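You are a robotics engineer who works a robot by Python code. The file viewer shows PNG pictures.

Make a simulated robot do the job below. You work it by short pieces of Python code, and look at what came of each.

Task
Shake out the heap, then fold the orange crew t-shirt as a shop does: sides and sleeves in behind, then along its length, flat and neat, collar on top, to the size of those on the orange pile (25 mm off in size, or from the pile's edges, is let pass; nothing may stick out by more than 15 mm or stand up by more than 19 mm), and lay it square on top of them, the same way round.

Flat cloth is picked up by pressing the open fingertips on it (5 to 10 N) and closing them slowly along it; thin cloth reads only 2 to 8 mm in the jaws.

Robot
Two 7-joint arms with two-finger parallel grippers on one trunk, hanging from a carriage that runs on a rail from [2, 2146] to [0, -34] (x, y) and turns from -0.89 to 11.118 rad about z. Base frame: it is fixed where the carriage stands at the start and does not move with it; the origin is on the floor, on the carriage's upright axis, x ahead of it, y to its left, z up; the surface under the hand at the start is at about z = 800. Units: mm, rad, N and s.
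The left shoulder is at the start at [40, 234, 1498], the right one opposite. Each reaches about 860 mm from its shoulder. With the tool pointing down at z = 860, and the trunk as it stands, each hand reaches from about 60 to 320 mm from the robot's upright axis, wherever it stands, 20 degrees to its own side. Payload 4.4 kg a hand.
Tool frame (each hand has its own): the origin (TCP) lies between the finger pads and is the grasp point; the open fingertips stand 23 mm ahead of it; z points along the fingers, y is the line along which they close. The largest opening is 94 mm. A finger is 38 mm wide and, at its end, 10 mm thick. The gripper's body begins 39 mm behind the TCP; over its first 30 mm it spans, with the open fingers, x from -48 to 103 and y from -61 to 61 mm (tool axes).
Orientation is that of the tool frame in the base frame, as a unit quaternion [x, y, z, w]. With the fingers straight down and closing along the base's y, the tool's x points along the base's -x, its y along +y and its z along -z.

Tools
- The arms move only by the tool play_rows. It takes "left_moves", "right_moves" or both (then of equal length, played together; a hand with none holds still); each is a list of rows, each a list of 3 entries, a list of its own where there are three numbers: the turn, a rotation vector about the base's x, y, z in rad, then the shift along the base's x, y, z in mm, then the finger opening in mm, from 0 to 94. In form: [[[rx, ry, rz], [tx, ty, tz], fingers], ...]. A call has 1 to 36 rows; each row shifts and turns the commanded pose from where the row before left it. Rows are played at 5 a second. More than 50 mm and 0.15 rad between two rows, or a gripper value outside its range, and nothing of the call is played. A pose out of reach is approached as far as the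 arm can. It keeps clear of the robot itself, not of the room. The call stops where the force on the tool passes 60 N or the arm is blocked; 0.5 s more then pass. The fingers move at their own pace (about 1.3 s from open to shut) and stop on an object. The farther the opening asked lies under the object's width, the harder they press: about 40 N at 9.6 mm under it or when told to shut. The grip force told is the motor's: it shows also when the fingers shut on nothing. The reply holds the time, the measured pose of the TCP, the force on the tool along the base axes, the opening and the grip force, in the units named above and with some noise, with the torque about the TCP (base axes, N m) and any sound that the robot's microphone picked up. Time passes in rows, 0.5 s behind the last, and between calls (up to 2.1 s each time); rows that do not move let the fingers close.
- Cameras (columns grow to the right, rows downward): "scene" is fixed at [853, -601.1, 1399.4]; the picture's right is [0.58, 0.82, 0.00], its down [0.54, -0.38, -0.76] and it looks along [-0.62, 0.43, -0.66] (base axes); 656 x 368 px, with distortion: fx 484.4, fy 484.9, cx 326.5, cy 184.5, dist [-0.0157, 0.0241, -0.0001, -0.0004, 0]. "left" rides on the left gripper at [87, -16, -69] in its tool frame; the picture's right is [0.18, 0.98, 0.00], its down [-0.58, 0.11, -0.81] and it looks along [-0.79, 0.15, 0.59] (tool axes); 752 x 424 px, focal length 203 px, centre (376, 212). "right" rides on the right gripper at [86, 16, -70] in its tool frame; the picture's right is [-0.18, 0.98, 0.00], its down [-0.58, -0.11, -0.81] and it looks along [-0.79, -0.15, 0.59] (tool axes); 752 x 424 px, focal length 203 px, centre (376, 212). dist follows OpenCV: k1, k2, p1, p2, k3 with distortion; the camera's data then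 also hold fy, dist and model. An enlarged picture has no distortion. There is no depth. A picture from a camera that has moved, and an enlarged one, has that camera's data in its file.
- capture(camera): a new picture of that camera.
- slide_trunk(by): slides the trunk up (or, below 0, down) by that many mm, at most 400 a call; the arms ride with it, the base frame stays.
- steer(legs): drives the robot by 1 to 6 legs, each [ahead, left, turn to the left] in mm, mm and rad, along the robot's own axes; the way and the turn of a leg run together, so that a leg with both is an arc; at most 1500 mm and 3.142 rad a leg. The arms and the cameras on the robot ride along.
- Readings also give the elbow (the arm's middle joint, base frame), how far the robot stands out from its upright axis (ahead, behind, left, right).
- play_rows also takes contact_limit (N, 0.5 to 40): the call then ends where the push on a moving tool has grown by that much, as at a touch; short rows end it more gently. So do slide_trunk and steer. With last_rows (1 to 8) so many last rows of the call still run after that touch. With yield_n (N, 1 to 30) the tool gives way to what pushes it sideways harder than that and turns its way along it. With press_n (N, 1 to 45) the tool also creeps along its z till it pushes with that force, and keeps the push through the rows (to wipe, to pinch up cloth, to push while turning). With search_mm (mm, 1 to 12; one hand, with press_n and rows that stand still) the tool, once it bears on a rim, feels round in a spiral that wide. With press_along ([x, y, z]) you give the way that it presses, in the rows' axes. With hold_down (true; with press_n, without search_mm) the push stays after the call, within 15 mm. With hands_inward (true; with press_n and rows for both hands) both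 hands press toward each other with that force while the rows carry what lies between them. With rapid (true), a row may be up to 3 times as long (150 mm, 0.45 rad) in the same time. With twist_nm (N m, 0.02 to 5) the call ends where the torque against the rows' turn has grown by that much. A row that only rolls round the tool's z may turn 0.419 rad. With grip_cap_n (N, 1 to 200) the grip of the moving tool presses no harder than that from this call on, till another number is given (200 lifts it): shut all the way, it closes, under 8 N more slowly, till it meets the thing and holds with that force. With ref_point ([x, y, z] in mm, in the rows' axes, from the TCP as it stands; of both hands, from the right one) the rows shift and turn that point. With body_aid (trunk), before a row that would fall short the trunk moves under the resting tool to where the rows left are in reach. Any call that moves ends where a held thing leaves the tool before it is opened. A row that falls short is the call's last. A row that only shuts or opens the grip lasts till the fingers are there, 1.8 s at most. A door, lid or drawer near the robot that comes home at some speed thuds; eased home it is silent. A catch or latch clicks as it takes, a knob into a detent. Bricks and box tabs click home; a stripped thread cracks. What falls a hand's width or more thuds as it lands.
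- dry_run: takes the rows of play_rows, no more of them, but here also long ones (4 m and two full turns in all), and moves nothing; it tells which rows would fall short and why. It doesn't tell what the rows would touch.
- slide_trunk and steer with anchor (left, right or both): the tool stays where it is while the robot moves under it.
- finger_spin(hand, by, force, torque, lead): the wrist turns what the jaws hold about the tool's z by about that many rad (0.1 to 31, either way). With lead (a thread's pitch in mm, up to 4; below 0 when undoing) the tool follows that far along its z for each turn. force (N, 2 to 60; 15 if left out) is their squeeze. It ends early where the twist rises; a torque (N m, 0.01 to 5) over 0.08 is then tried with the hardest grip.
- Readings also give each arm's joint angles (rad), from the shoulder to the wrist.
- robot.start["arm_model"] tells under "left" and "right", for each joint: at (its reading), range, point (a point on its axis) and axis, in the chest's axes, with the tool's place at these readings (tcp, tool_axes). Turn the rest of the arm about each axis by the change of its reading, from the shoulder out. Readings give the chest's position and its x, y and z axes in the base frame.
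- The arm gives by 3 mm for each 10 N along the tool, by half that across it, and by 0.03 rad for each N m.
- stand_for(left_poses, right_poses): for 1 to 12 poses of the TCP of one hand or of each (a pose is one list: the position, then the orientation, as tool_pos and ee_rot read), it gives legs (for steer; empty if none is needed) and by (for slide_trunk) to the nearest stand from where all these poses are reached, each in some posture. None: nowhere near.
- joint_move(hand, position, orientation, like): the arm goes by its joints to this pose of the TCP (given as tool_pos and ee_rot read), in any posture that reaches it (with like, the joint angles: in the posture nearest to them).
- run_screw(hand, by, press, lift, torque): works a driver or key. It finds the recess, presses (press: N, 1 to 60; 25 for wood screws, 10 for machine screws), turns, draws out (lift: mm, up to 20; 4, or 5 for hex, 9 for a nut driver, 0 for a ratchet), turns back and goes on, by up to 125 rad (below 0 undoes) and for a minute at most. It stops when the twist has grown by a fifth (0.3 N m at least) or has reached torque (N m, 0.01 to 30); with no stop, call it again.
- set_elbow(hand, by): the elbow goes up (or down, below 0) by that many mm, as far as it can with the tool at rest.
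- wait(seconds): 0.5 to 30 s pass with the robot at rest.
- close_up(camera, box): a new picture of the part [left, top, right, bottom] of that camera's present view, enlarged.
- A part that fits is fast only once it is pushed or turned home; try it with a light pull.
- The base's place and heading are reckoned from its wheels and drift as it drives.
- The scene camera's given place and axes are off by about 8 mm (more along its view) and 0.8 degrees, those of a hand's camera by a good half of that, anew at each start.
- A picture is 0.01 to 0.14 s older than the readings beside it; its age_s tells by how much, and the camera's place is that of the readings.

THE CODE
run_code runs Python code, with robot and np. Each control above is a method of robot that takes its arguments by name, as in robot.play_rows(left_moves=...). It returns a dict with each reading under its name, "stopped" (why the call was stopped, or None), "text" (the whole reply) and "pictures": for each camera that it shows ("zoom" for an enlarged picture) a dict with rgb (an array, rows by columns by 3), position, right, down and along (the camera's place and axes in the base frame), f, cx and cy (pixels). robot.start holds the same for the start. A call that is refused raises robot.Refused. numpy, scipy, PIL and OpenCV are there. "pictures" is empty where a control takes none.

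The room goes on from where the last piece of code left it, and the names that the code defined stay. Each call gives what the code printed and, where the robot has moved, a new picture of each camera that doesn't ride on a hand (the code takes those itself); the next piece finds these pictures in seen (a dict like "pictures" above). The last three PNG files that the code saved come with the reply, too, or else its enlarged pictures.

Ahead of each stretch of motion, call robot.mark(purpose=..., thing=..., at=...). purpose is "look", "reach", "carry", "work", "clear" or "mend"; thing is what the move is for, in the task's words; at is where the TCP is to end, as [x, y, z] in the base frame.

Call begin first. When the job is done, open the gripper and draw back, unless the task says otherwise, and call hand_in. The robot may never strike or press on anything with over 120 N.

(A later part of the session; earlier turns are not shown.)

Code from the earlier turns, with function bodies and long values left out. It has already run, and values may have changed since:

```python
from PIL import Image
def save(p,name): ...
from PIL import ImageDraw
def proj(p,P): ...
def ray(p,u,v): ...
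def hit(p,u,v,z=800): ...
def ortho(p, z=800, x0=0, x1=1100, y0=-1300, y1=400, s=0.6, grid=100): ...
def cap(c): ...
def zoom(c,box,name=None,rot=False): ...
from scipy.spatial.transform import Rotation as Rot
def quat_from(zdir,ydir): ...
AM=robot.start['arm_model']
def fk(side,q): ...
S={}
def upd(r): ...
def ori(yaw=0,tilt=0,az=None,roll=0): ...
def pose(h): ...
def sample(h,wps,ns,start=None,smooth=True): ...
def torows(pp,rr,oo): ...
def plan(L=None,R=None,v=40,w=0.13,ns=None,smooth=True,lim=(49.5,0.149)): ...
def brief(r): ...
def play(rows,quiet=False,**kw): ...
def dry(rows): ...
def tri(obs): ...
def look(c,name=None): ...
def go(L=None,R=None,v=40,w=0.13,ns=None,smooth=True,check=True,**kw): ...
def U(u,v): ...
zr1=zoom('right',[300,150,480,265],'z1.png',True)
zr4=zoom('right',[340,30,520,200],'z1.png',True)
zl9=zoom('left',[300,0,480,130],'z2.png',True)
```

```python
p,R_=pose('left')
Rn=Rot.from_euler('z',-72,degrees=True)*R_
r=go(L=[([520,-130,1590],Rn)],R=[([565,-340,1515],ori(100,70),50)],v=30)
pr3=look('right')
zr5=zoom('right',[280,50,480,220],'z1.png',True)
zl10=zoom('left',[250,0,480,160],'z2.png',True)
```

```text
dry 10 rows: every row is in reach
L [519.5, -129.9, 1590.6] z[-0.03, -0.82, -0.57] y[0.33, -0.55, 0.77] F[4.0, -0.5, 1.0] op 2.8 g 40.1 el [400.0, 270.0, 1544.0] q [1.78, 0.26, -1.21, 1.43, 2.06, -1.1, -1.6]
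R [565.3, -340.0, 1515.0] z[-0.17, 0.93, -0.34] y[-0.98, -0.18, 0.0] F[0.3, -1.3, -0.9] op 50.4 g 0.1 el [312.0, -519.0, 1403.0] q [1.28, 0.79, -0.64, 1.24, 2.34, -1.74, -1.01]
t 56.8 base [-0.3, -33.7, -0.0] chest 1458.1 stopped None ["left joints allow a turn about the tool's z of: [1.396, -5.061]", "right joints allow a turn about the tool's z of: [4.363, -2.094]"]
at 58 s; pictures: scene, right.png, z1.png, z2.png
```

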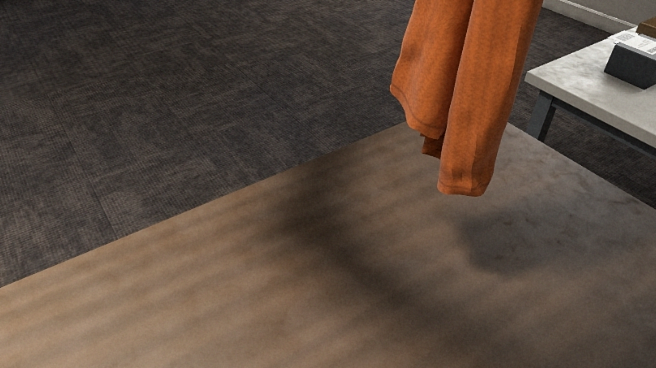

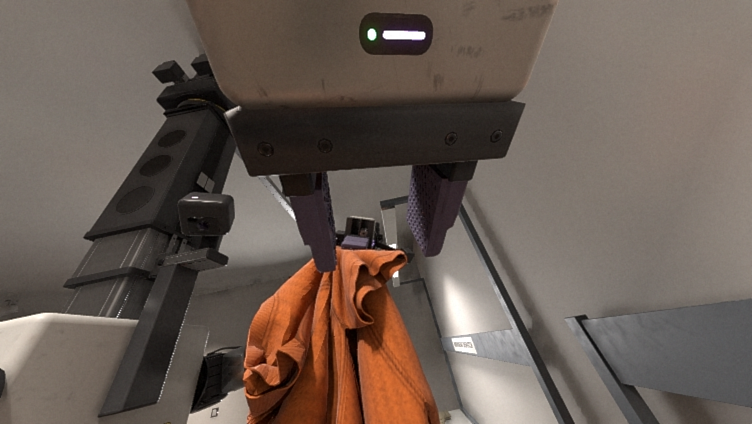

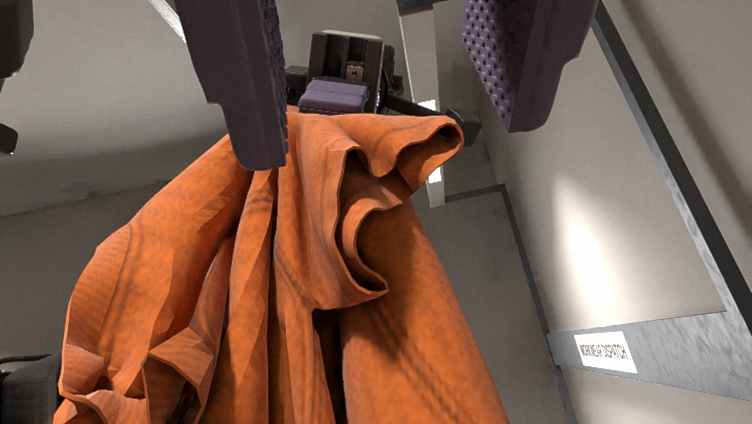

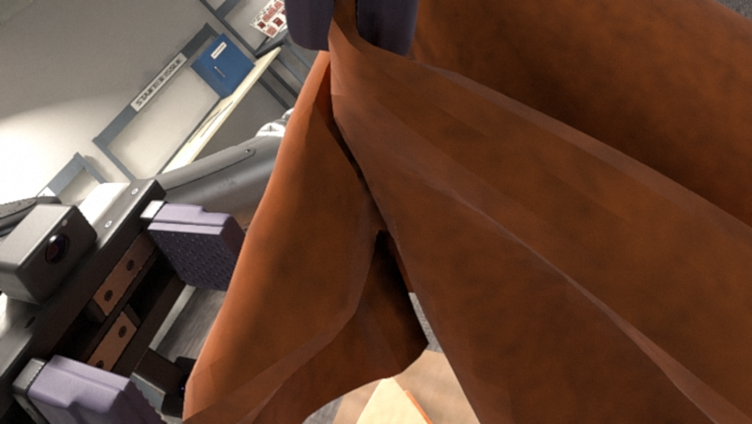

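```python
def draw(p,pts,name,rot=None):
    if rot is None: rot=p['down'][2]>0
    im=Image.fromarray(p['rgb']); H,W=p['rgb'].shape[:2]
    if rot: im=im.rotate(180)
    d=ImageDraw.Draw(im)
    for i,P in enumerate(pts):
        u,v=proj(p,P)
        if np.isnan(u): continue
        if rot: u,v=W-1-u,H-1-v
        d.ellipse([u-3,v-3,u+3,v+3],fill=(0,255,0)); d.text((u+4,v-4),str(i),fill=(0,255,255))
    im.save(name)
print(tri([(zr5,*U(460,128)),(zl10,*U(186,415))]),tri([(zr5,*U(386,290)),(zl10,*U(425,342))]))
pts=[[591,-200,1545],[547,-215,1545],[545,-202,1482],pose('left')[0]]
draw(zr5,pts,'z1.png');draw(cap('left'),pts,'z2.png')
```

```text
(array([ 593.6, -166.9, 1551.1]), [2.647644839312661, 2.647644839312559]) (array([ 544.5, -214.1, 1479.6]), [0.6986865903635089, 0.6986865903636066])
at 60 s; pictures: z1.png, z2.png
```

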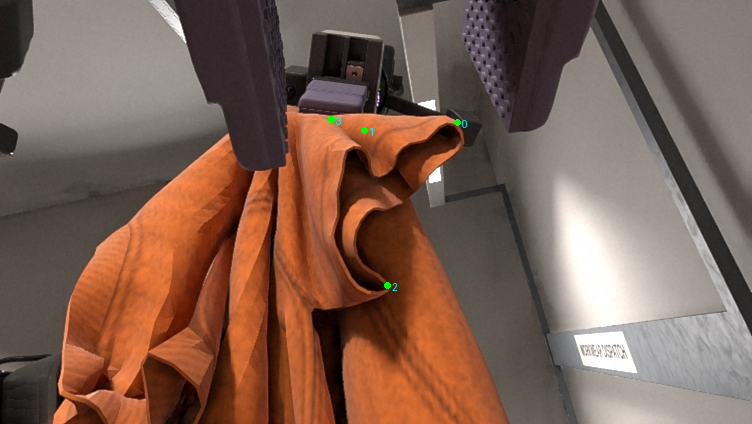

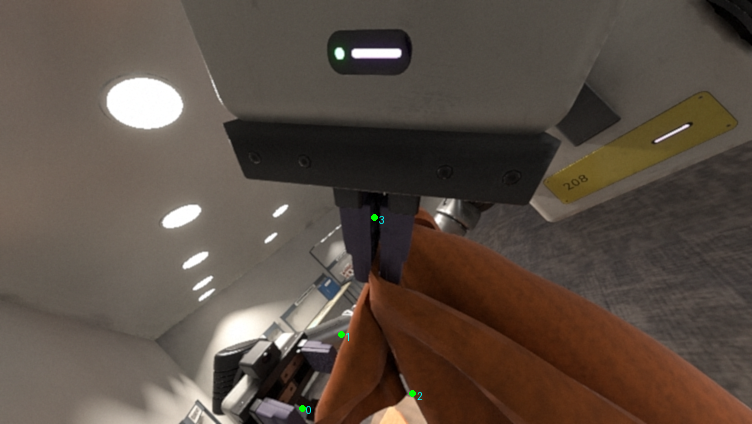

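```python
r=go(R=[([594,-240,1540],ori(100,80),48),([586,-176,1542],ori(100,80),48),(None,None,0)],v=[35,22,20])
zr6=zoom('right',[260,50,500,260],'z1.png',True)
pl=look('left')
```

```text
dry 8 rows: every row is in reach
L [519.5, -130.4, 1590.6] z[-0.03, -0.82, -0.57] y[0.33, -0.55, 0.77] F[3.2, -0.6, 2.0] op 2.8 g 40.1 el [400.0, 270.0, 1543.0] q [1.78, 0.26, -1.21, 1.43, 2.06, -1.1, -1.6]
R [585.6, -175.8, 1542.4] z[-0.17, 0.97, -0.18] y[-0.98, -0.18, 0.0] F[0.5, -3.9, -0.8] op 2.1 g 40.5 el [364.0, -444.0, 1392.0] q [1.3, 0.55, -0.68, 1.34, 2.31, -1.41, -0.88]
t 64.0 base [-0.3, -33.7, -0.0] chest 1457.3 stopped None ["right joints allow a turn about the tool's z of: [4.189, -2.269]"]
at 65 s; pictures: scene, z1.png, left.png
```

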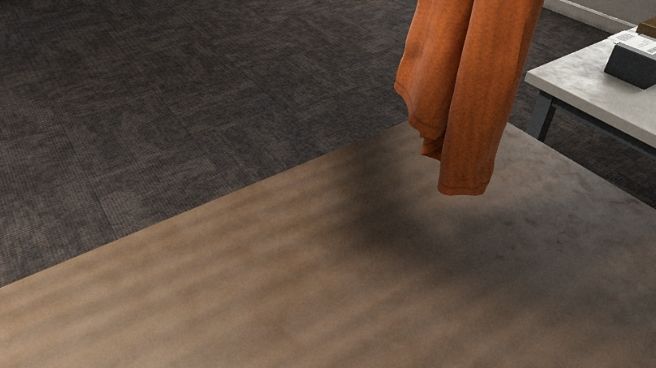

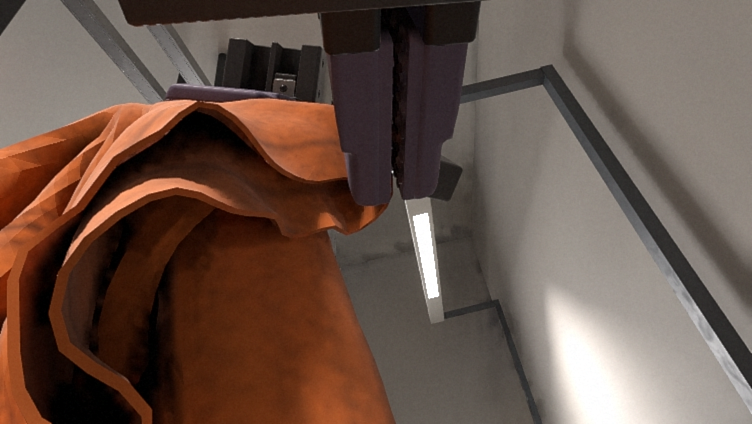

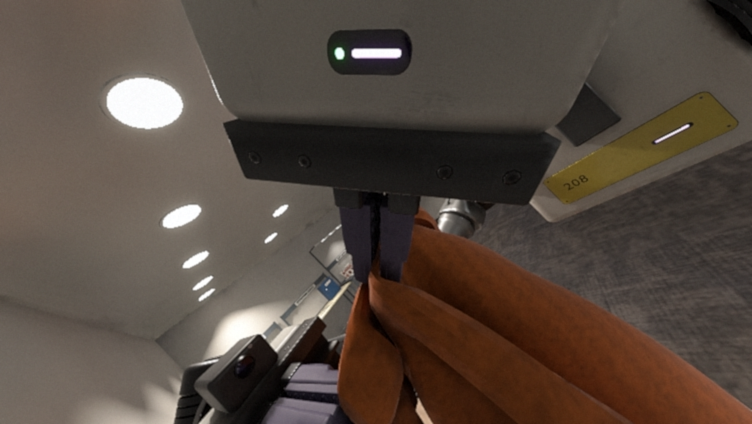

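```python
r=go(L=[(None,None,0)],ns=[2],grip_cap_n=5,check=False)
p,R_=pose('right')
r=go(R=[(p+np.array([5,-55,0]),None)],v=10,contact_limit=14)
pl=look('left'); pr=look('right')
```

```text
L [519.7, -130.1, 1590.9] z[-0.03, -0.82, -0.57] y[0.33, -0.55, 0.77] F[3.4, -0.8, 1.2] op 3.8 g 3.6 el [400.0, 270.0, 1544.0] q [1.78, 0.26, -1.21, 1.43, 2.06, -1.1, -1.59]
R [585.7, -175.8, 1542.4] z[-0.17, 0.97, -0.18] y[-0.98, -0.18, 0.0] F[0.7, -4.1, -0.9] op 2.1 g 39.9 el [364.0, -444.0, 1392.0] q [1.3, 0.55, -0.68, 1.34, 2.31, -1.41, -0.88]
t 66.1 base [-0.3, -33.7, -0.0] chest 1457.3 stopped None ["left joints allow a turn about the tool's z of: [1.396, -5.061]"]
dry 6 rows: every row is in reach
L [520.1, -130.5, 1590.3] z[-0.03, -0.82, -0.57] y[0.33, -0.55, 0.77] F[5.3, -2.3, 0.6] op 3.8 g 3.3 el [400.0, 270.0, 1544.0] q [1.78, 0.26, -1.21, 1.43, 2.06, -1.1, -1.59]
R [590.2, -230.4, 1543.1] z[-0.18, 0.97, -0.18] y[-0.98, -0.18, -0.0] F[-3.9, 0.2, -2.2] op 2.1 g 40.3 el [354.0, -462.0, 1395.0] q [1.3, 0.6, -0.63, 1.26, 2.34, -1.52, -0.92]
t 69.1 base [-0.3, -33.7, -0.0] chest 1457.3 stopped None ["right joints allow a turn about the tool's z of: [4.189, -2.269]"]
at 70 s; pictures: scene, left.png, right.png
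```

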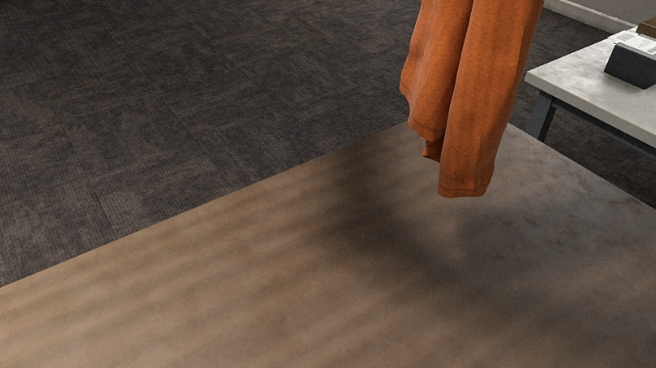

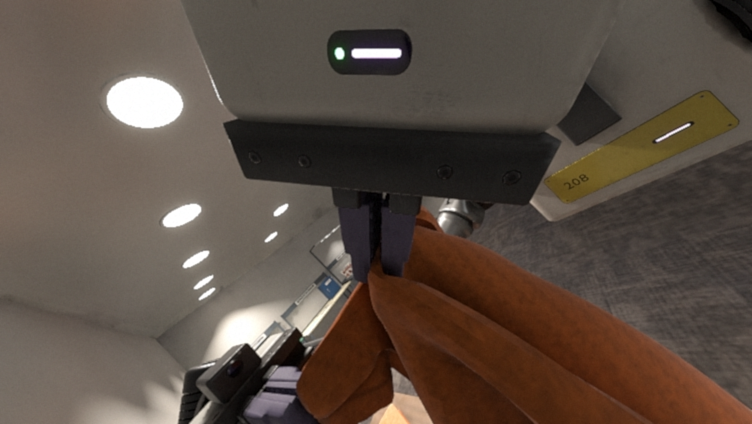

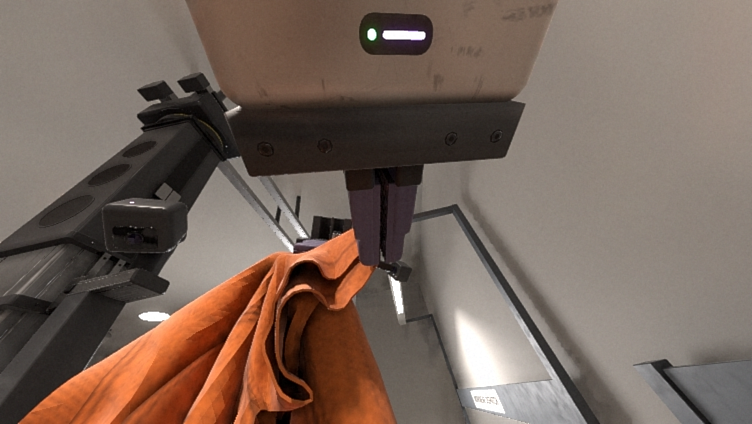

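```python
p,R_=pose('right')
r=go(R=[(p+np.array([0,-60,10]),None)],v=10,contact_limit=12)
pl=look('left'); pr=look('right')
```

```text
dry 7 rows: every row is in reach
L [519.8, -130.1, 1590.7] z[-0.03, -0.82, -0.57] y[0.33, -0.55, 0.77] F[4.4, -0.7, 1.3] op 3.5 g 1.9 el [400.0, 270.0, 1544.0] q [1.78, 0.26, -1.21, 1.43, 2.06, -1.1, -1.6]
R [591.3, -291.5, 1552.1] z[-0.17, 0.97, -0.18] y[-0.98, -0.17, 0.0] F[0.1, -2.1, -1.3] op 2.1 g 40.0 el [344.0, -482.0, 1408.0] q [1.33, 0.66, -0.61, 1.16, 2.38, -1.64, -0.96]
t 72.4 base [-0.3, -33.7, -0.0] chest 1457.3 stopped None ["right joints allow a turn about the tool's z of: [4.189, -2.269]"]
at 73 s; pictures: scene, left.png, right.png
```

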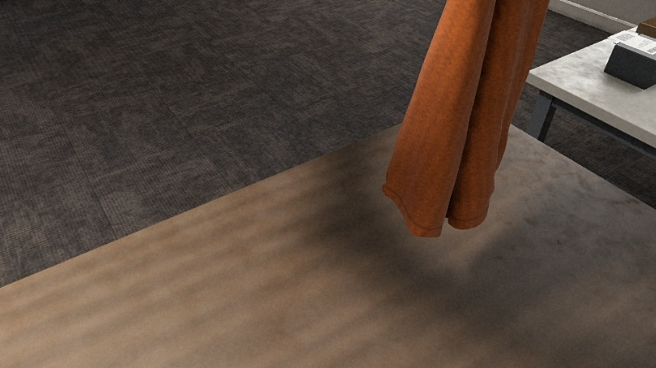

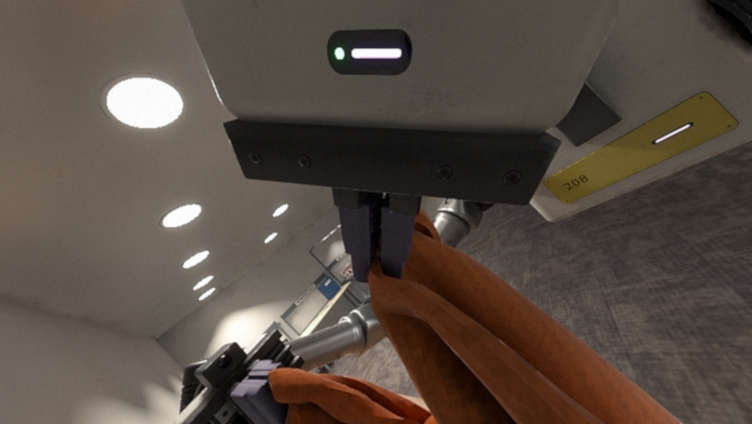

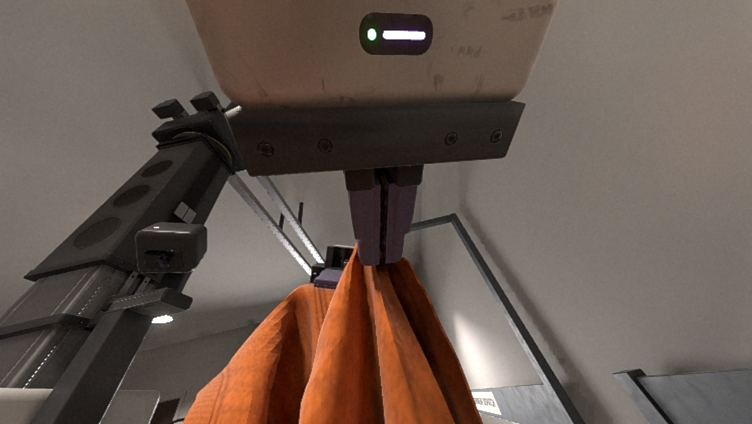

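```python
r=go(L=[(None,None,0)],ns=[2],grip_cap_n=200,check=False,quiet=True)
robot.mark(purpose='work',thing='orange crew t-shirt (spread and shake out)',at=[500,20,1590])
r=go(L=[([520,10,1590],ori(-90,45,az=-25))],R=[([530,-440,1560],ori(90,65))],v=25)
pl=look('left'); pr=look('right')
```

```text
dry 10 rows: every row is in reach
L [519.3, 10.2, 1591.1] z[0.64, -0.3, -0.71] y[0.76, 0.11, 0.64] F[0.9, -3.2, 3.3] op 2.4 g 39.9 el [318.0, 366.0, 1652.1] q [2.18, 0.53, -1.61, 1.85, 1.52, -1.21, -0.15]
R [529.3, -440.3, 1560.3] z[0.0, 0.91, -0.42] y[-1.0, 0.0, -0.0] F[-0.8, -2.0, 0.2] op 2.1 g 40.2 el [266.0, -565.0, 1435.0] q [1.35, 0.97, -0.59, 1.23, 2.31, -1.82, -0.93]
t 79.0 base [-0.3, -33.7, -0.0] chest 1458.1 stopped None ["left joints allow a turn about the tool's z of: [2.793, -3.142]", "right joints allow a turn about the tool's z of: [4.189, -2.094]"]
at 80 s; pictures: scene, left.png, right.png
```

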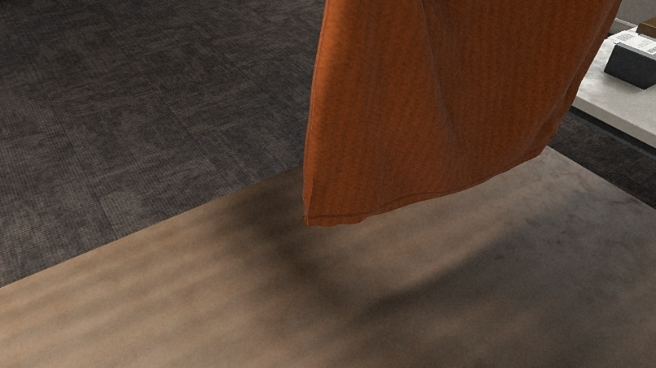

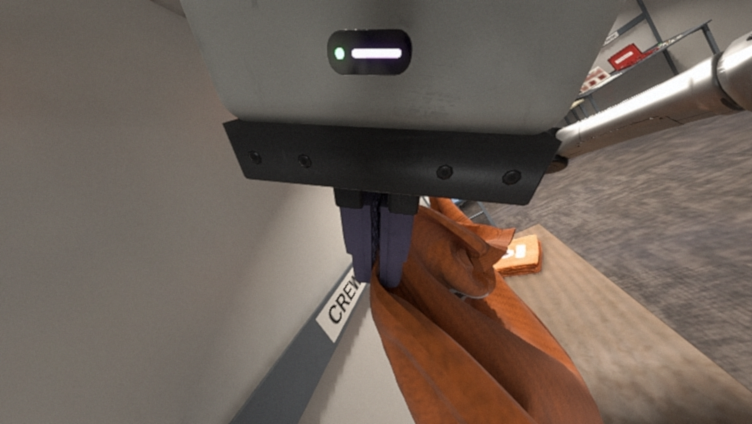

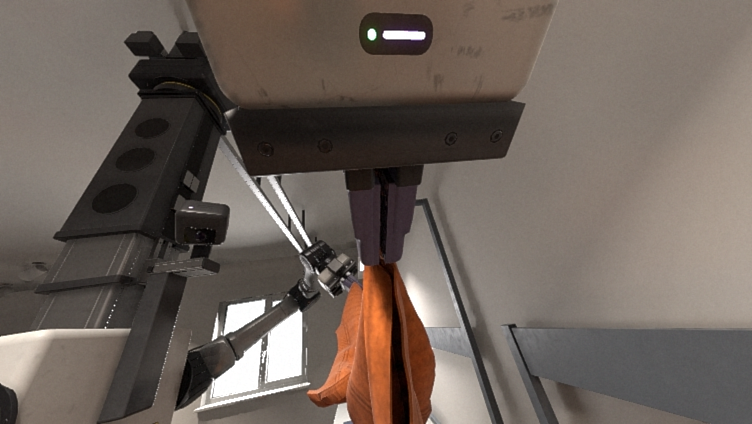

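```python
r=go(R=[([530,-540,1560],ori(88,62))],v=10,contact_limit=7)
zl=zoom('left',[200,90,380,240],'z1.png',True); zr=zoom('right',[300,0,480,170],'z2.png',True)
```

```text
dry 10 rows: every row is in reach
L [519.5, 9.7, 1590.7] z[0.64, -0.3, -0.71] y[0.76, 0.11, 0.64] F[1.9, -1.5, 1.7] op 2.4 g 40.3 el [317.0, 365.0, 1652.0] q [2.19, 0.53, -1.61, 1.85, 1.52, -1.21, -0.15]
R [531.1, -540.8, 1560.2] z[0.03, 0.88, -0.47] y[-1.0, 0.03, -0.0] F[-0.9, -1.3, -2.1] op 2.1 g 39.6 el [255.0, -572.0, 1492.0] q [1.65, 1.02, -0.99, 0.83, 2.35, -2.01, -1.22]
t 85.5 base [-0.3, -33.7, -0.0] chest 1457.3 stopped None ["right joints allow a turn about the tool's z of: [4.363, -1.745]"]
at 86 s; pictures: scene, z1.png, z2.png
```

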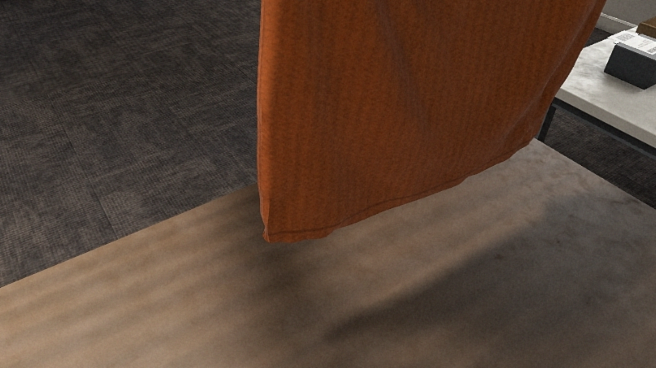

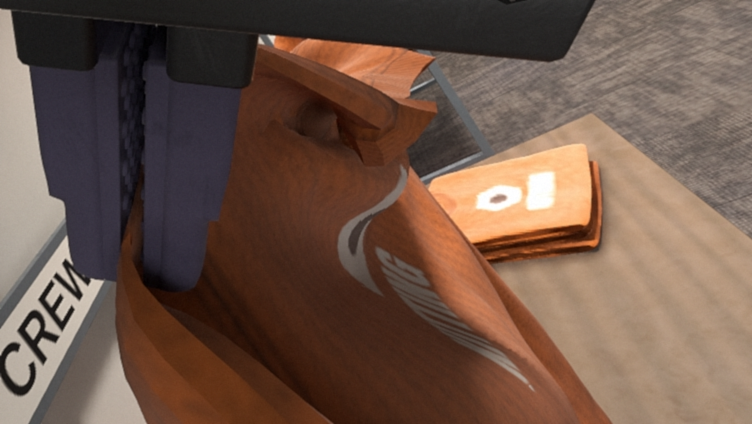

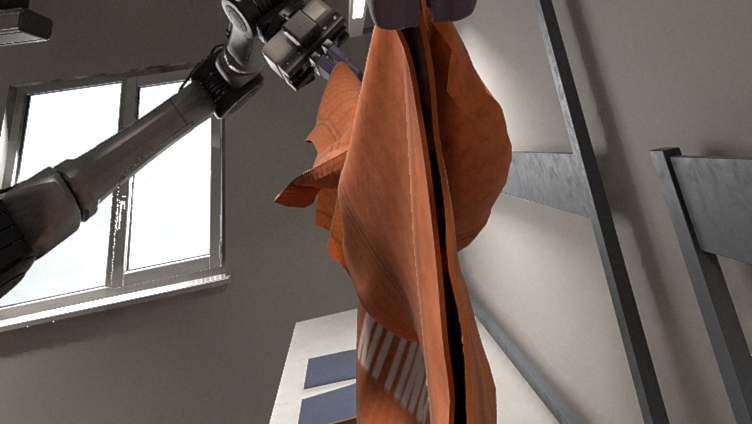

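```python
pzD=zoom('left',[205,145,265,195],'z3.png',True)
ortho(pzD,z=855,x0=200,x1=800,y0=-1450,y1=-850,s=1.2,grid=50).save('o1.png')
r=go(L=[([520,100,1590],ori(-90,45,az=-35))],v=10,contact_limit=8)
zl=zoom('left',[200,90,380,240],'z1.png',True)
```

```text
dry 10 rows: every row is in reach
L [520.1, 99.1, 1588.9] z[0.58, -0.4, -0.71] y[0.8, 0.14, 0.58] F[0.6, -4.5, 3.1] op 2.4 g 40.1 el [284.0, 444.0, 1610.0] q [2.13, 0.78, -1.56, 1.9, 1.65, -1.16, -0.34]
R [531.0, -540.0, 1560.2] z[0.03, 0.88, -0.47] y[-1.0, 0.03, -0.01] F[-0.9, 0.0, -2.0] op 2.1 g 40.1 el [255.0, -572.0, 1492.0] q [1.65, 1.02, -0.98, 0.84, 2.35, -2.0, -1.22]
t 90.3 base [-0.3, -33.7, -0.0] chest 1456.9 stopped None ["left joints allow a turn about the tool's z of: [2.618, -3.316]"]
at 91 s; pictures: scene, z3.png, o1.png, z1.png
```

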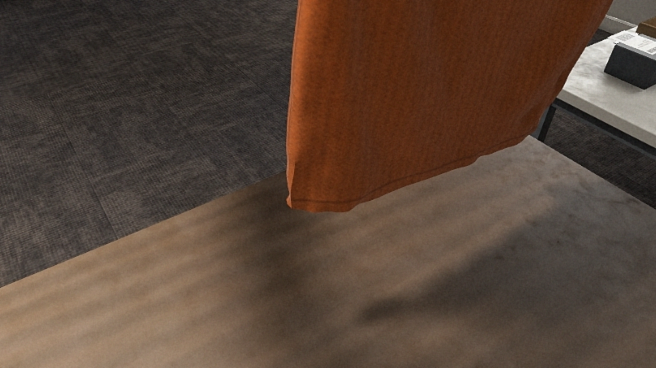

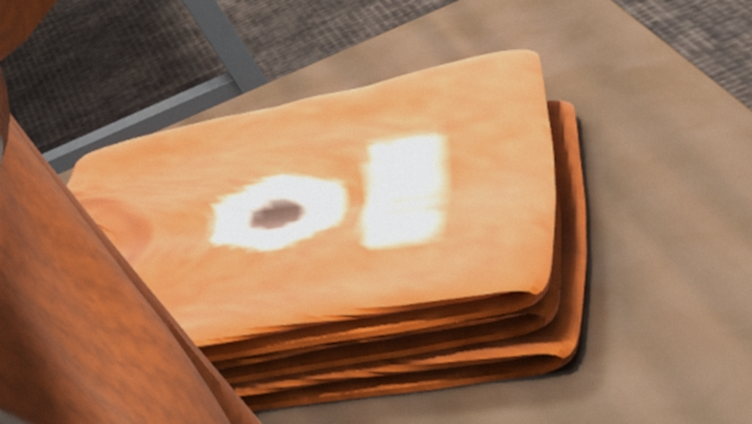

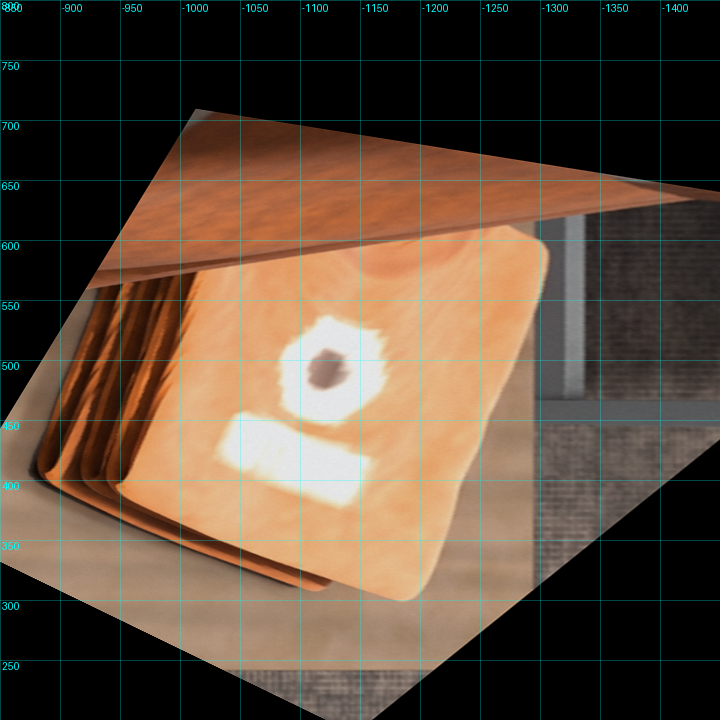

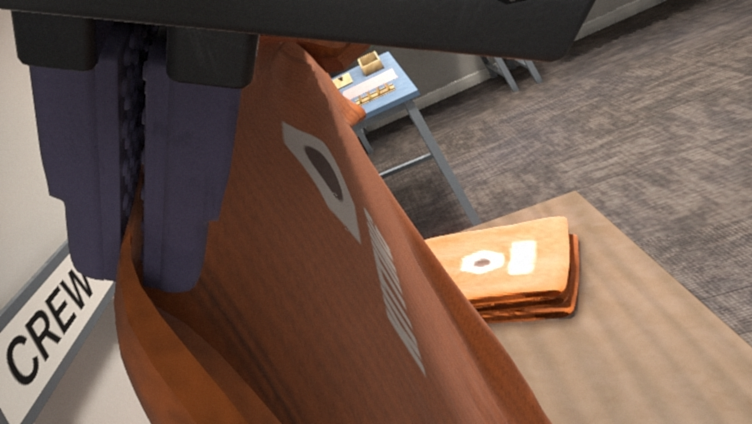

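```python
def hitx(p,u,v,x):
    d=ray(p,u,v); return p['position']+d*(x-p['position'][0])/d[0]
ps=cap('scene'); print('hem',hitx(ps,290,207,530),hitx(ps,529,141,530))
r=go(L=[([520,130,1590],None)],v=10,contact_limit=7)
zr=zoom('right',[300,20,480,190],'z2.png',True)
zl=zoom('left',[200,90,380,240],'z1.png',True)
```

```text
hem [ 530.  -420.7 1049. ] [530.   15.7 952.8]
dry 4 rows: every row is in reach
L [520.1, 129.3, 1590.6] z[0.58, -0.4, -0.71] y[0.8, 0.14, 0.58] F[-0.6, -6.7, 3.3] op 2.4 g 40.0 el [269.0, 463.0, 1603.0] q [2.13, 0.85, -1.56, 1.91, 1.68, -1.16, -0.41]
R [531.3, -538.9, 1560.3] z[0.03, 0.88, -0.47] y[-1.0, 0.03, -0.01] F[-0.6, 2.8, -1.8] op 2.1 g 40.1 el [253.9, -573.0, 1492.0] q [1.65, 1.03, -0.98, 0.84, 2.36, -2.0, -1.22]
t 93.8 base [-0.3, -33.7, -0.0] chest 1458.2 stopped None ["left joints allow a turn about the tool's z of: [2.443, -3.491]"]
at 95 s; pictures: scene, z2.png, z1.png
```

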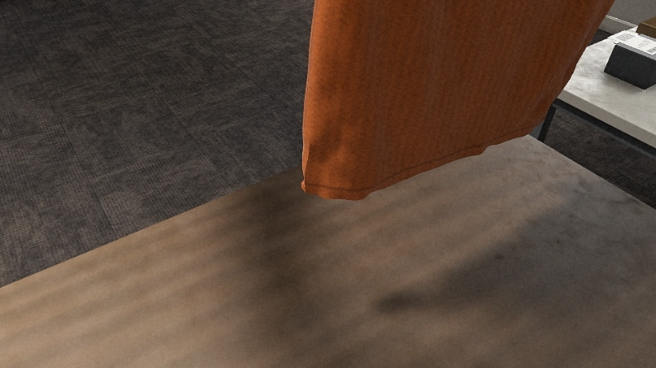

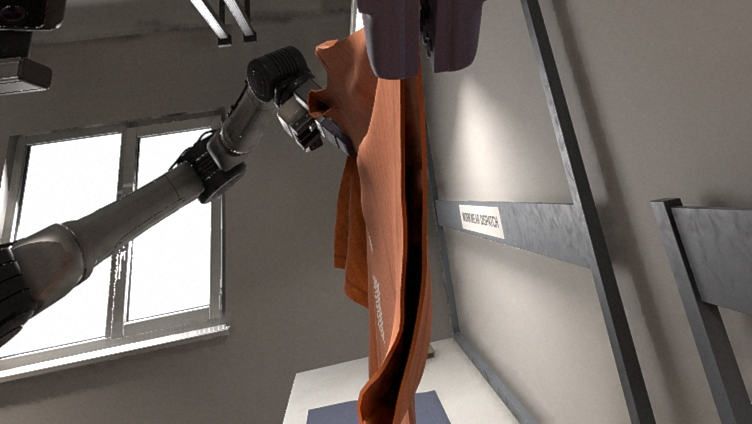

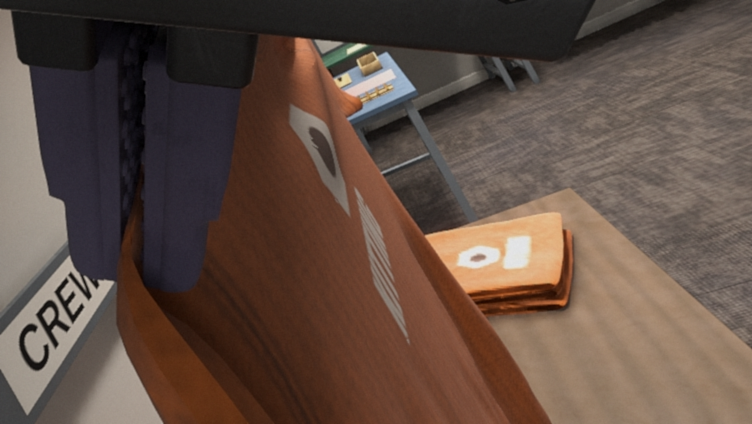

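```python
robot.mark(purpose='reach',thing='orange crew t-shirt (other shoulder)',at=[530,-150,1190])
L=[([520,40,1600],None),([520,-30,1610],None),([520,-60,1610],None),(None,),(None,)]
R=[([532,-500,1400],ori(88,65)),([535,-370,1160],ori(88,75)),([540,-210,1050],ori(88,80)),([540,-215,1050],None,55),([540,-330,1130],ori(90,72),55)]
rows=plan(L,R,v=[40,45,40,2,35])
d=dry(rows)
if 'every row' in d['text']:
    r=play(rows)
    pr=look('right')
    zr=zoom('right',[260,30,500,260],'z1.png',True)
```

```text
dry 26 rows: every row is in reach
L [520.3, -58.3, 1610.1] z[0.59, -0.4, -0.7] y[0.8, 0.14, 0.59] F[1.3, -1.2, 1.5] op 2.4 g 39.7 el [335.0, 315.0, 1662.0] q [2.18, 0.39, -1.57, 1.71, 1.59, -1.15, -0.11]
R [539.1, -330.9, 1129.6] z[-0.0, 0.95, -0.31] y[-1.0, 0.0, 0.01] F[-3.9, -2.3, -1.4] op 54.9 g 0.0 el [231.0, -534.0, 1276.0] q [0.74, 0.87, -0.99, 1.21, 2.45, -1.26, -1.75]
t 101.1 base [-0.3, -33.7, -0.0] chest 1457.7 stopped None ["left joints allow a turn about the tool's z of: [2.793, -3.142]", "right joints allow a turn about the tool's z of: [4.887, -1.396]"]
at 102 s; pictures: scene, right.png, z1.png
```

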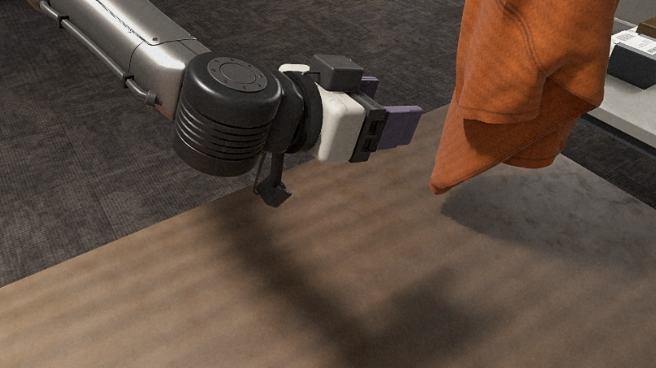

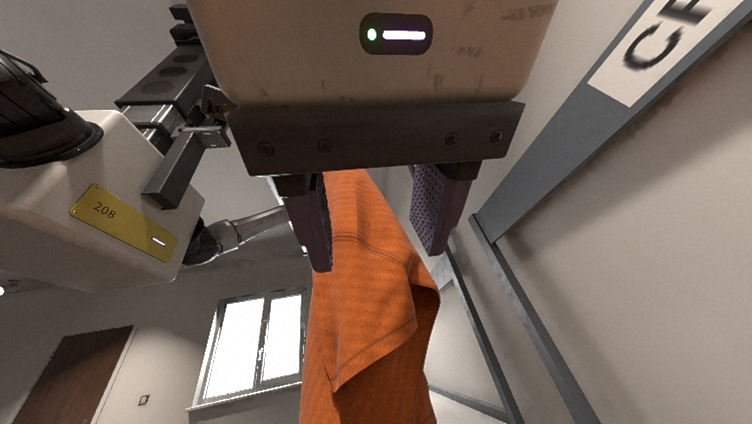

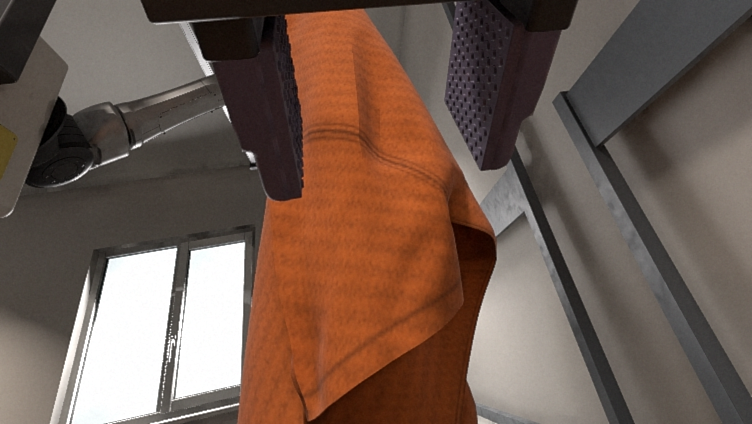

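```python
zs=zoom('scene',[430,0,630,140],'z2.png')
zrA=zoom('right',[260,30,500,260])
ps=cap('scene')
print('cuff top',tri([(zrA,*U(308,421)),(ps,463,113)]))
print('cuff bottom',tri([(zrA,*U(462,310)),(ps,535,120)]))
print('armpit',tri([(zrA,*U(448,205)),(ps,546,72)]))
```

```text
cuff top (array([ 494.4, -122.6, 1042.1]), [5.201034823214588, 5.20103482321474])
cuff bottom (array([ 600.8, -123. , 1083.8]), [0.9915255147458607, 0.9915255147457335])
armpit (array([ 605.8, -141.4, 1152.7]), [0.18855974564933953, 0.18855974564915295])
at 104 s; pictures: z2.png
```

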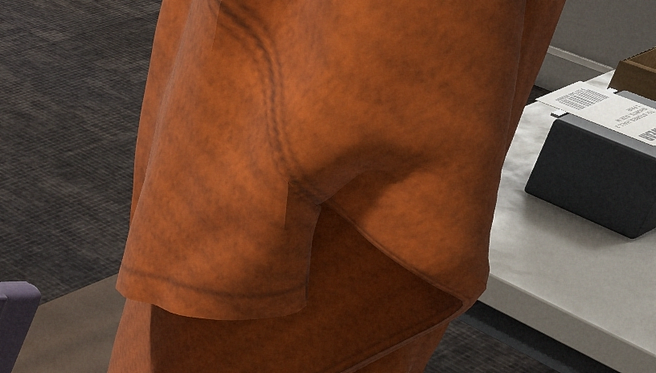

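```python
r=go(L=[([590,-58,1610],None)],R=[([455,-195,1190],ori(32,78),50)],v=30)
pr=look('right')
zrB=zoom('right',[260,30,500,260],'z1.png',True)
```

```text
dry 8 rows: every row is in reach
L [589.8, -58.2, 1610.1] z[0.59, -0.4, -0.7] y[0.8, 0.14, 0.59] F[0.7, -0.1, 1.5] op 2.4 g 39.8 el [355.0, 291.0, 1642.0] q [2.1, 0.32, -1.57, 1.47, 1.6, -1.13, -0.31]
R [455.3, -195.6, 1190.0] z[0.83, 0.52, -0.21] y[-0.53, 0.85, -0.0] F[1.3, 0.0, -0.9] op 51.8 g 0.1 el [199.0, -571.0, 1307.0] q [0.8, 1.03, -1.48, 2.23, 2.56, 0.68, -1.52]
t 105.8 base [-0.3, -33.8, -0.0] chest 1457.6 stopped None ["left joints allow a turn about the tool's z of: [2.618, -3.316]", "right joints allow a turn about the tool's z of: [4.887, -2.094]"]
at 107 s; pictures: scene, right.png, z1.png
```

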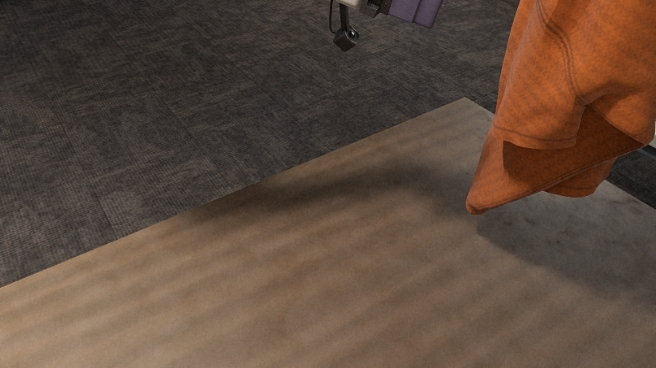

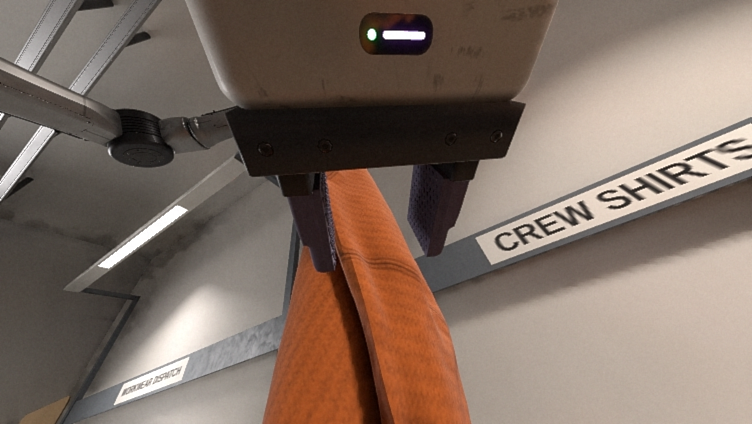

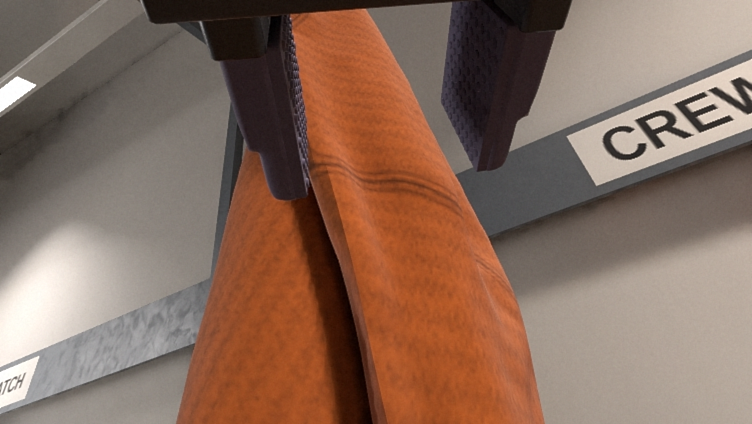

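```python
zs=zoom('scene',[450,0,650,140],'z2.png')
ps=cap('scene')
def ray_plane(p,uv,p2,a,b):
    n=np.cross(ray(p2,*a),ray(p2,*b)); d=ray(p,*uv)
    return p['position']+d*((p2['position']-p['position'])@n)/(d@n)
for uv in [(318,168),(345,260),(378,420)]:
    print(uv,ray_plane(zrB,U(*uv),ps,(527-5,0),(495-5,125)))
print(zrB['position'],ray(zrB,*U(318,168))*100)
```

```text
(318, 168) [ 537.1 -113.9 1237.4]
(345, 260) [ 542.8 -122.  1183.3]
(378, 420) [ 546.4 -126.9 1120.9]
[ 374.3 -228.  1120.8] [70.6 49.5 50.6]
at 109 s; pictures: z2.png
```

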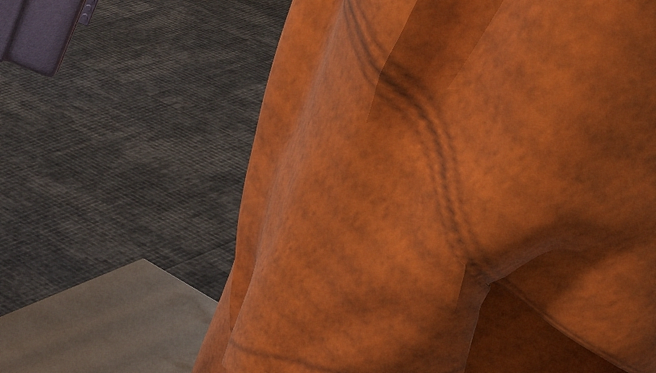

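```python
r=go(R=[([492,-125,1240],ori(8,85),40)],v=25)
zrC=zoom('right',[260,30,500,260],'z1.png',True)
```

```text
dry 4 rows: every row is in reach
L [589.7, -58.1, 1610.1] z[0.59, -0.4, -0.7] y[0.8, 0.14, 0.59] F[1.2, 0.5, 1.2] op 2.4 g 40.0 el [355.0, 291.0, 1642.0] q [2.1, 0.32, -1.57, 1.47, 1.6, -1.13, -0.31]
R [492.7, -124.3, 1240.3] z[0.99, 0.14, -0.09] y[-0.14, 0.99, 0.0] F[0.0, -2.7, -1.7] op 39.5 g 0.0 el [274.1, -469.0, 1245.0] q [0.82, 0.65, -1.4, 2.2, 2.6, 1.34, -1.68]
t 110.3 base [-0.3, -33.7, -0.0] chest 1457.6 stopped None ["right joints allow a turn about the tool's z of: [5.934, -2.094]"]
at 111 s; pictures: scene, z1.png
```

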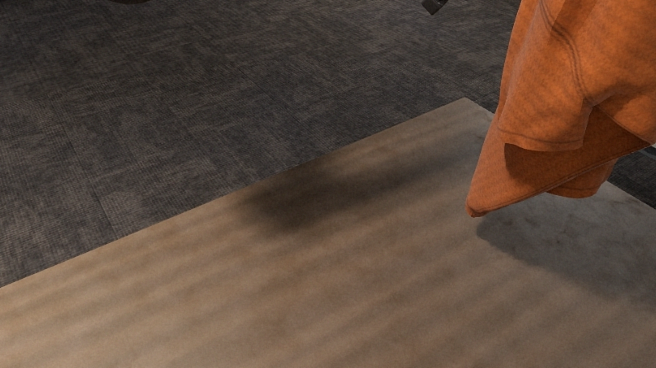

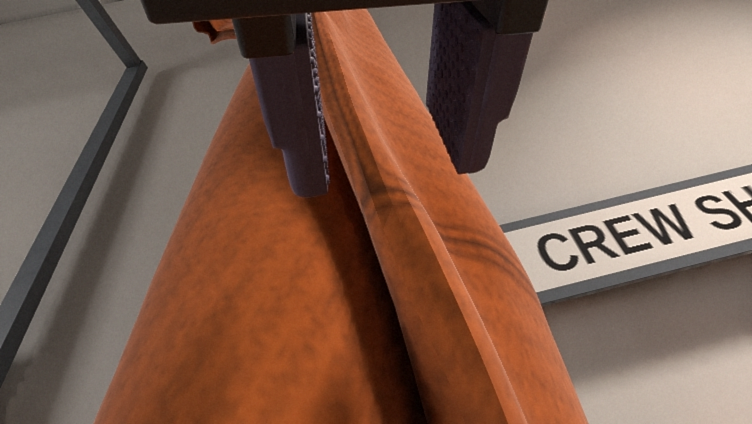

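```python
p,R_=pose('right')
for a,b in [((408,192),(320,166)),((470,238),(400,180))]:
    X=tri([(zrC,*U(*a)),(zrB,*U(*b))]); print(X,R_.inv().apply(X[0]-p))
for uv in [(365,210),(385,197),(410,192)]:
    print(uv,[R_.inv().apply(hitx(zrC,*U(*uv),x)-p) for x in (530,540,550)])
```

```text
(array([ 520.9, -126.6, 1226.4]), [0.029281682738205566, 0.0292816827380987]) [11.4 -6.3 28.7]
(array([ 570.6, -149.8, 1227.9]), [1.0055163878984077, 1.005516387898477]) [  5.8 -36.2  74.3]
(365, 210) [array([ 7.8,  7.5, 39.6]), array([ 1.1,  6.8, 49. ]), array([-5.7,  6. , 58.5])]
(385, 197) [array([ 4.8, -0. , 38.3]), array([-2.2, -1.4, 47.6]), array([-9.2, -2.8, 56.9])]
(410, 192) [array([ 5.3, -8.8, 37. ]), array([ -1.7, -11. ,  46.2]), array([ -8.7, -13.1,  55.5])]
at 111 s; pictures: none, as the robot has not moved
```

```python
r=go(R=[(p+R_.apply([5,-6,36]),None,44),(None,None,0)],ns=[3,1],smooth=False)
zr=zoom('right',[260,30,500,260],'z1.png',True)
```

```text
dry 4 rows: every row is in reach
L [589.7, -58.2, 1610.1] z[0.59, -0.4, -0.7] y[0.8, 0.14, 0.59] F[1.7, 0.4, 1.2] op 2.4 g 40.4 el [355.0, 291.0, 1642.0] q [2.1, 0.32, -1.57, 1.47, 1.6, -1.13, -0.31]
R [528.3, -126.0, 1231.8] z[0.99, 0.14, -0.09] y[-0.14, 0.99, -0.0] F[0.0, -0.5, -0.4] op 2.4 g 39.5 el [282.0, -464.0, 1249.0] q [0.84, 0.64, -1.38, 2.09, 2.62, 1.24, -1.65]
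t 112.7 base [-0.3, -33.7, -0.0] chest 1457.6 stopped None ["right joints allow a turn about the tool's z of: [5.934, -2.094]"]
at 113 s; pictures: scene, z1.png
```

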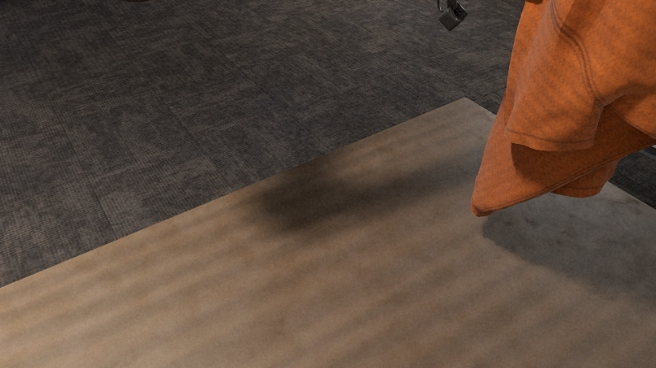

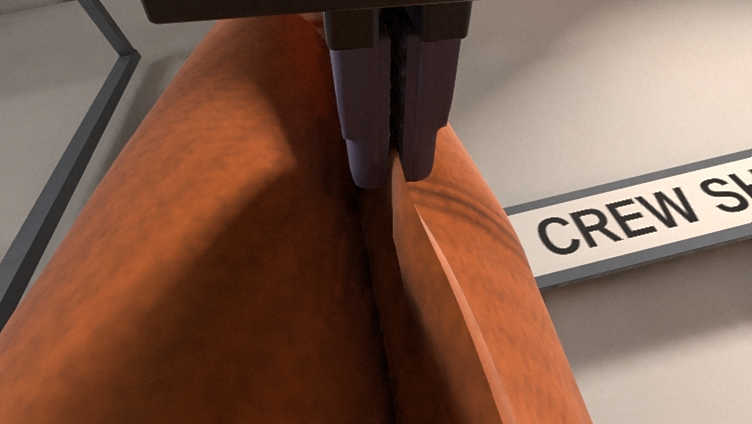

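```python
robot.mark(purpose='work',thing='orange crew t-shirt (shake out)',at=[530,-370,1560])
L=[([565,-20,1590],ori(-90,45,az=-25)),([535,15,1560],ori(-90,45,az=-15))]
R=[([525,-295,1370],ori(55,62,az=35)),([535,-365,1560],ori(90,45,az=15))]
rows=plan(L,R,v=35)
d=dry(rows)
```

```text
dry 14 rows: right hand would fall short: row 6, 7, 8, 9, 10, 11, 12, 13, 14 (row 6: joint 3, 5 at its end (1 is at the shoulder); short by 30.0 mm and 0.105 rad; another posture of the arm reaches the last pose; with body_aid the robot looks for a place from which the rows are in reach)
at 114 s; pictures: scene
```

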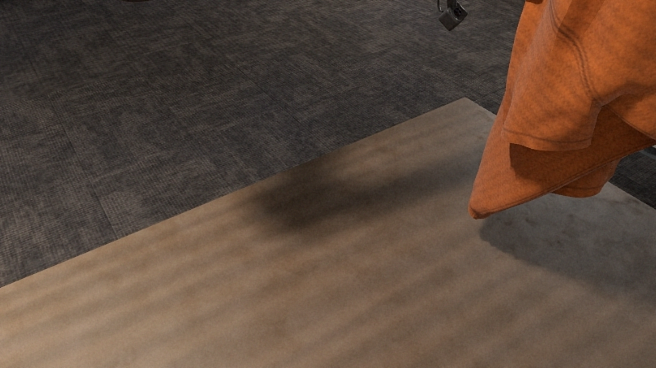

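```python
from scipy.optimize import least_squares
def chest():
    return np.array(S['chest position'],float),Rot.from_matrix(np.array(S['chest axes']).T)
def fkw(side,q,ch=None):
    c,Rc=ch or chest(); p,R_,pts=fk(side,q)
    return c+Rc.apply(p),Rc*Rot.from_matrix(R_),c+Rc.apply(pts)
def ik(side,P,Rt,q0,ch=None,reg=0.02,margin=0.05):
    rg=np.array(AM[side]['range']); lo,hi=rg[:,0]+margin,rg[:,1]-margin
    lo[3]=max(lo[3],0.3)
    q0=np.clip(q0,lo+1e-4,hi-1e-4)
    def f(q):
        p,R_,_=fkw(side,q,ch)
        return np.concatenate([(p-P)/100,(R_*Rt.inv()).as_rotvec()*2,reg*(q-q0)])
    s=least_squares(f,q0,bounds=(lo,hi))
    return s.x,np.linalg.norm(s.fun[:3])*100,np.linalg.norm(s.fun[3:6])/2
q0=np.array(S['right_joint angles'])
qt,e1,e2=ik('right',np.array([535,-365,1560.]),ori(90,45,az=15),np.array([2.0,0.5,-1.3,1.8,1.3,-1.2,-0.2]))
np.set_printoptions(precision=2)
print(qt,e1,e2)
for t in np.linspace(0,1,9):
    p,R_,pts=fkw('right',q0+(qt-q0)*t); print(round(t,2),p,R_.as_matrix()[:,2],R_.as_matrix()[:,0],np.linalg.norm(p-pose('left')[0]))
```

```text
[ 1.91  1.14 -1.35  1.9   1.49 -1.34 -0.77] 0.011146529224845629 8.187278081981826e-05
0.0 [ 528.24 -126.41 1231.36] [ 0.99  0.14 -0.09] [-0.09 -0.01 -1.  ] 389.7124677946759
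0.12 [ 553.95 -114.21 1310.22] [0.91 0.38 0.15] [ 0.16  0.01 -0.99] 307.14869881491063
0.25 [ 558.03 -105.43 1376.12] [0.74 0.61 0.27] [ 0.35 -0.   -0.94] 240.79211485558875
0.38 [ 551.5  -105.17 1422.49] [0.56 0.79 0.23] [ 0.47 -0.08 -0.88] 197.13738515490994
0.5 [ 545.22 -119.16 1451.09] [0.44 0.9  0.05] [ 0.55 -0.22 -0.8 ] 176.00789389095854
0.62 [ 545.07 -152.18 1470.24] [ 0.42  0.89 -0.19] [ 0.58 -0.43 -0.69] 174.31332967062778
0.75 [ 549.4  -206.24 1490.52] [ 0.49  0.75 -0.44] [ 0.53 -0.66 -0.54] 194.5182387277537
0.88 [ 549.84 -279.31 1519.86] [ 0.6   0.51 -0.62] [ 0.36 -0.86 -0.36] 242.12165465655335
1.0 [ 535.   -364.99 1560.  ] [ 0.68  0.18 -0.71] [ 0.07 -0.98 -0.18] 315.6285895042239
at 114 s; pictures: none, as the robot has not moved
```

```python
L=[([575,-35,1595],ori(-90,45,az=-30)),([555,-10,1580],ori(-90,45,az=-22)),([535,15,1560],ori(-90,45,az=-15))]
R=[([555,-195,1345],ori(50,98)),([545,-290,1460],ori(75,80,az=65)),([535,-365,1560],ori(90,45,az=15))]
r=go(L,R,v=35)
pl=look('left');pr=look('right')
```

```text
dry 20 rows: every row is in reach
L [534.9, 14.7, 1560.1] z[0.68, -0.19, -0.71] y[0.73, 0.07, 0.68] F[0.6, -1.1, 3.3] op 2.4 g 40.2 el [323.0, 355.0, 1653.0] q [2.19, 0.5, -1.7, 1.86, 1.42, -1.23, -0.12]
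R [535.2, -364.1, 1560.5] z[0.68, 0.18, -0.71] y[-0.73, 0.07, -0.68] F[0.9, -0.9, -2.9] op 2.4 g 40.7 el [225.0, -589.0, 1505.0] q [1.76, 1.12, -1.15, 1.9, 1.44, -1.42, -0.77]
t 119.3 base [-0.3, -33.7, -0.0] chest 1457.4 stopped None ["left joints allow a turn about the tool's z of: [2.793, -3.142]", "right joints allow a turn about the tool's z of: [3.665, -2.094]"]
at 120 s; pictures: scene, left.png, right.png
```

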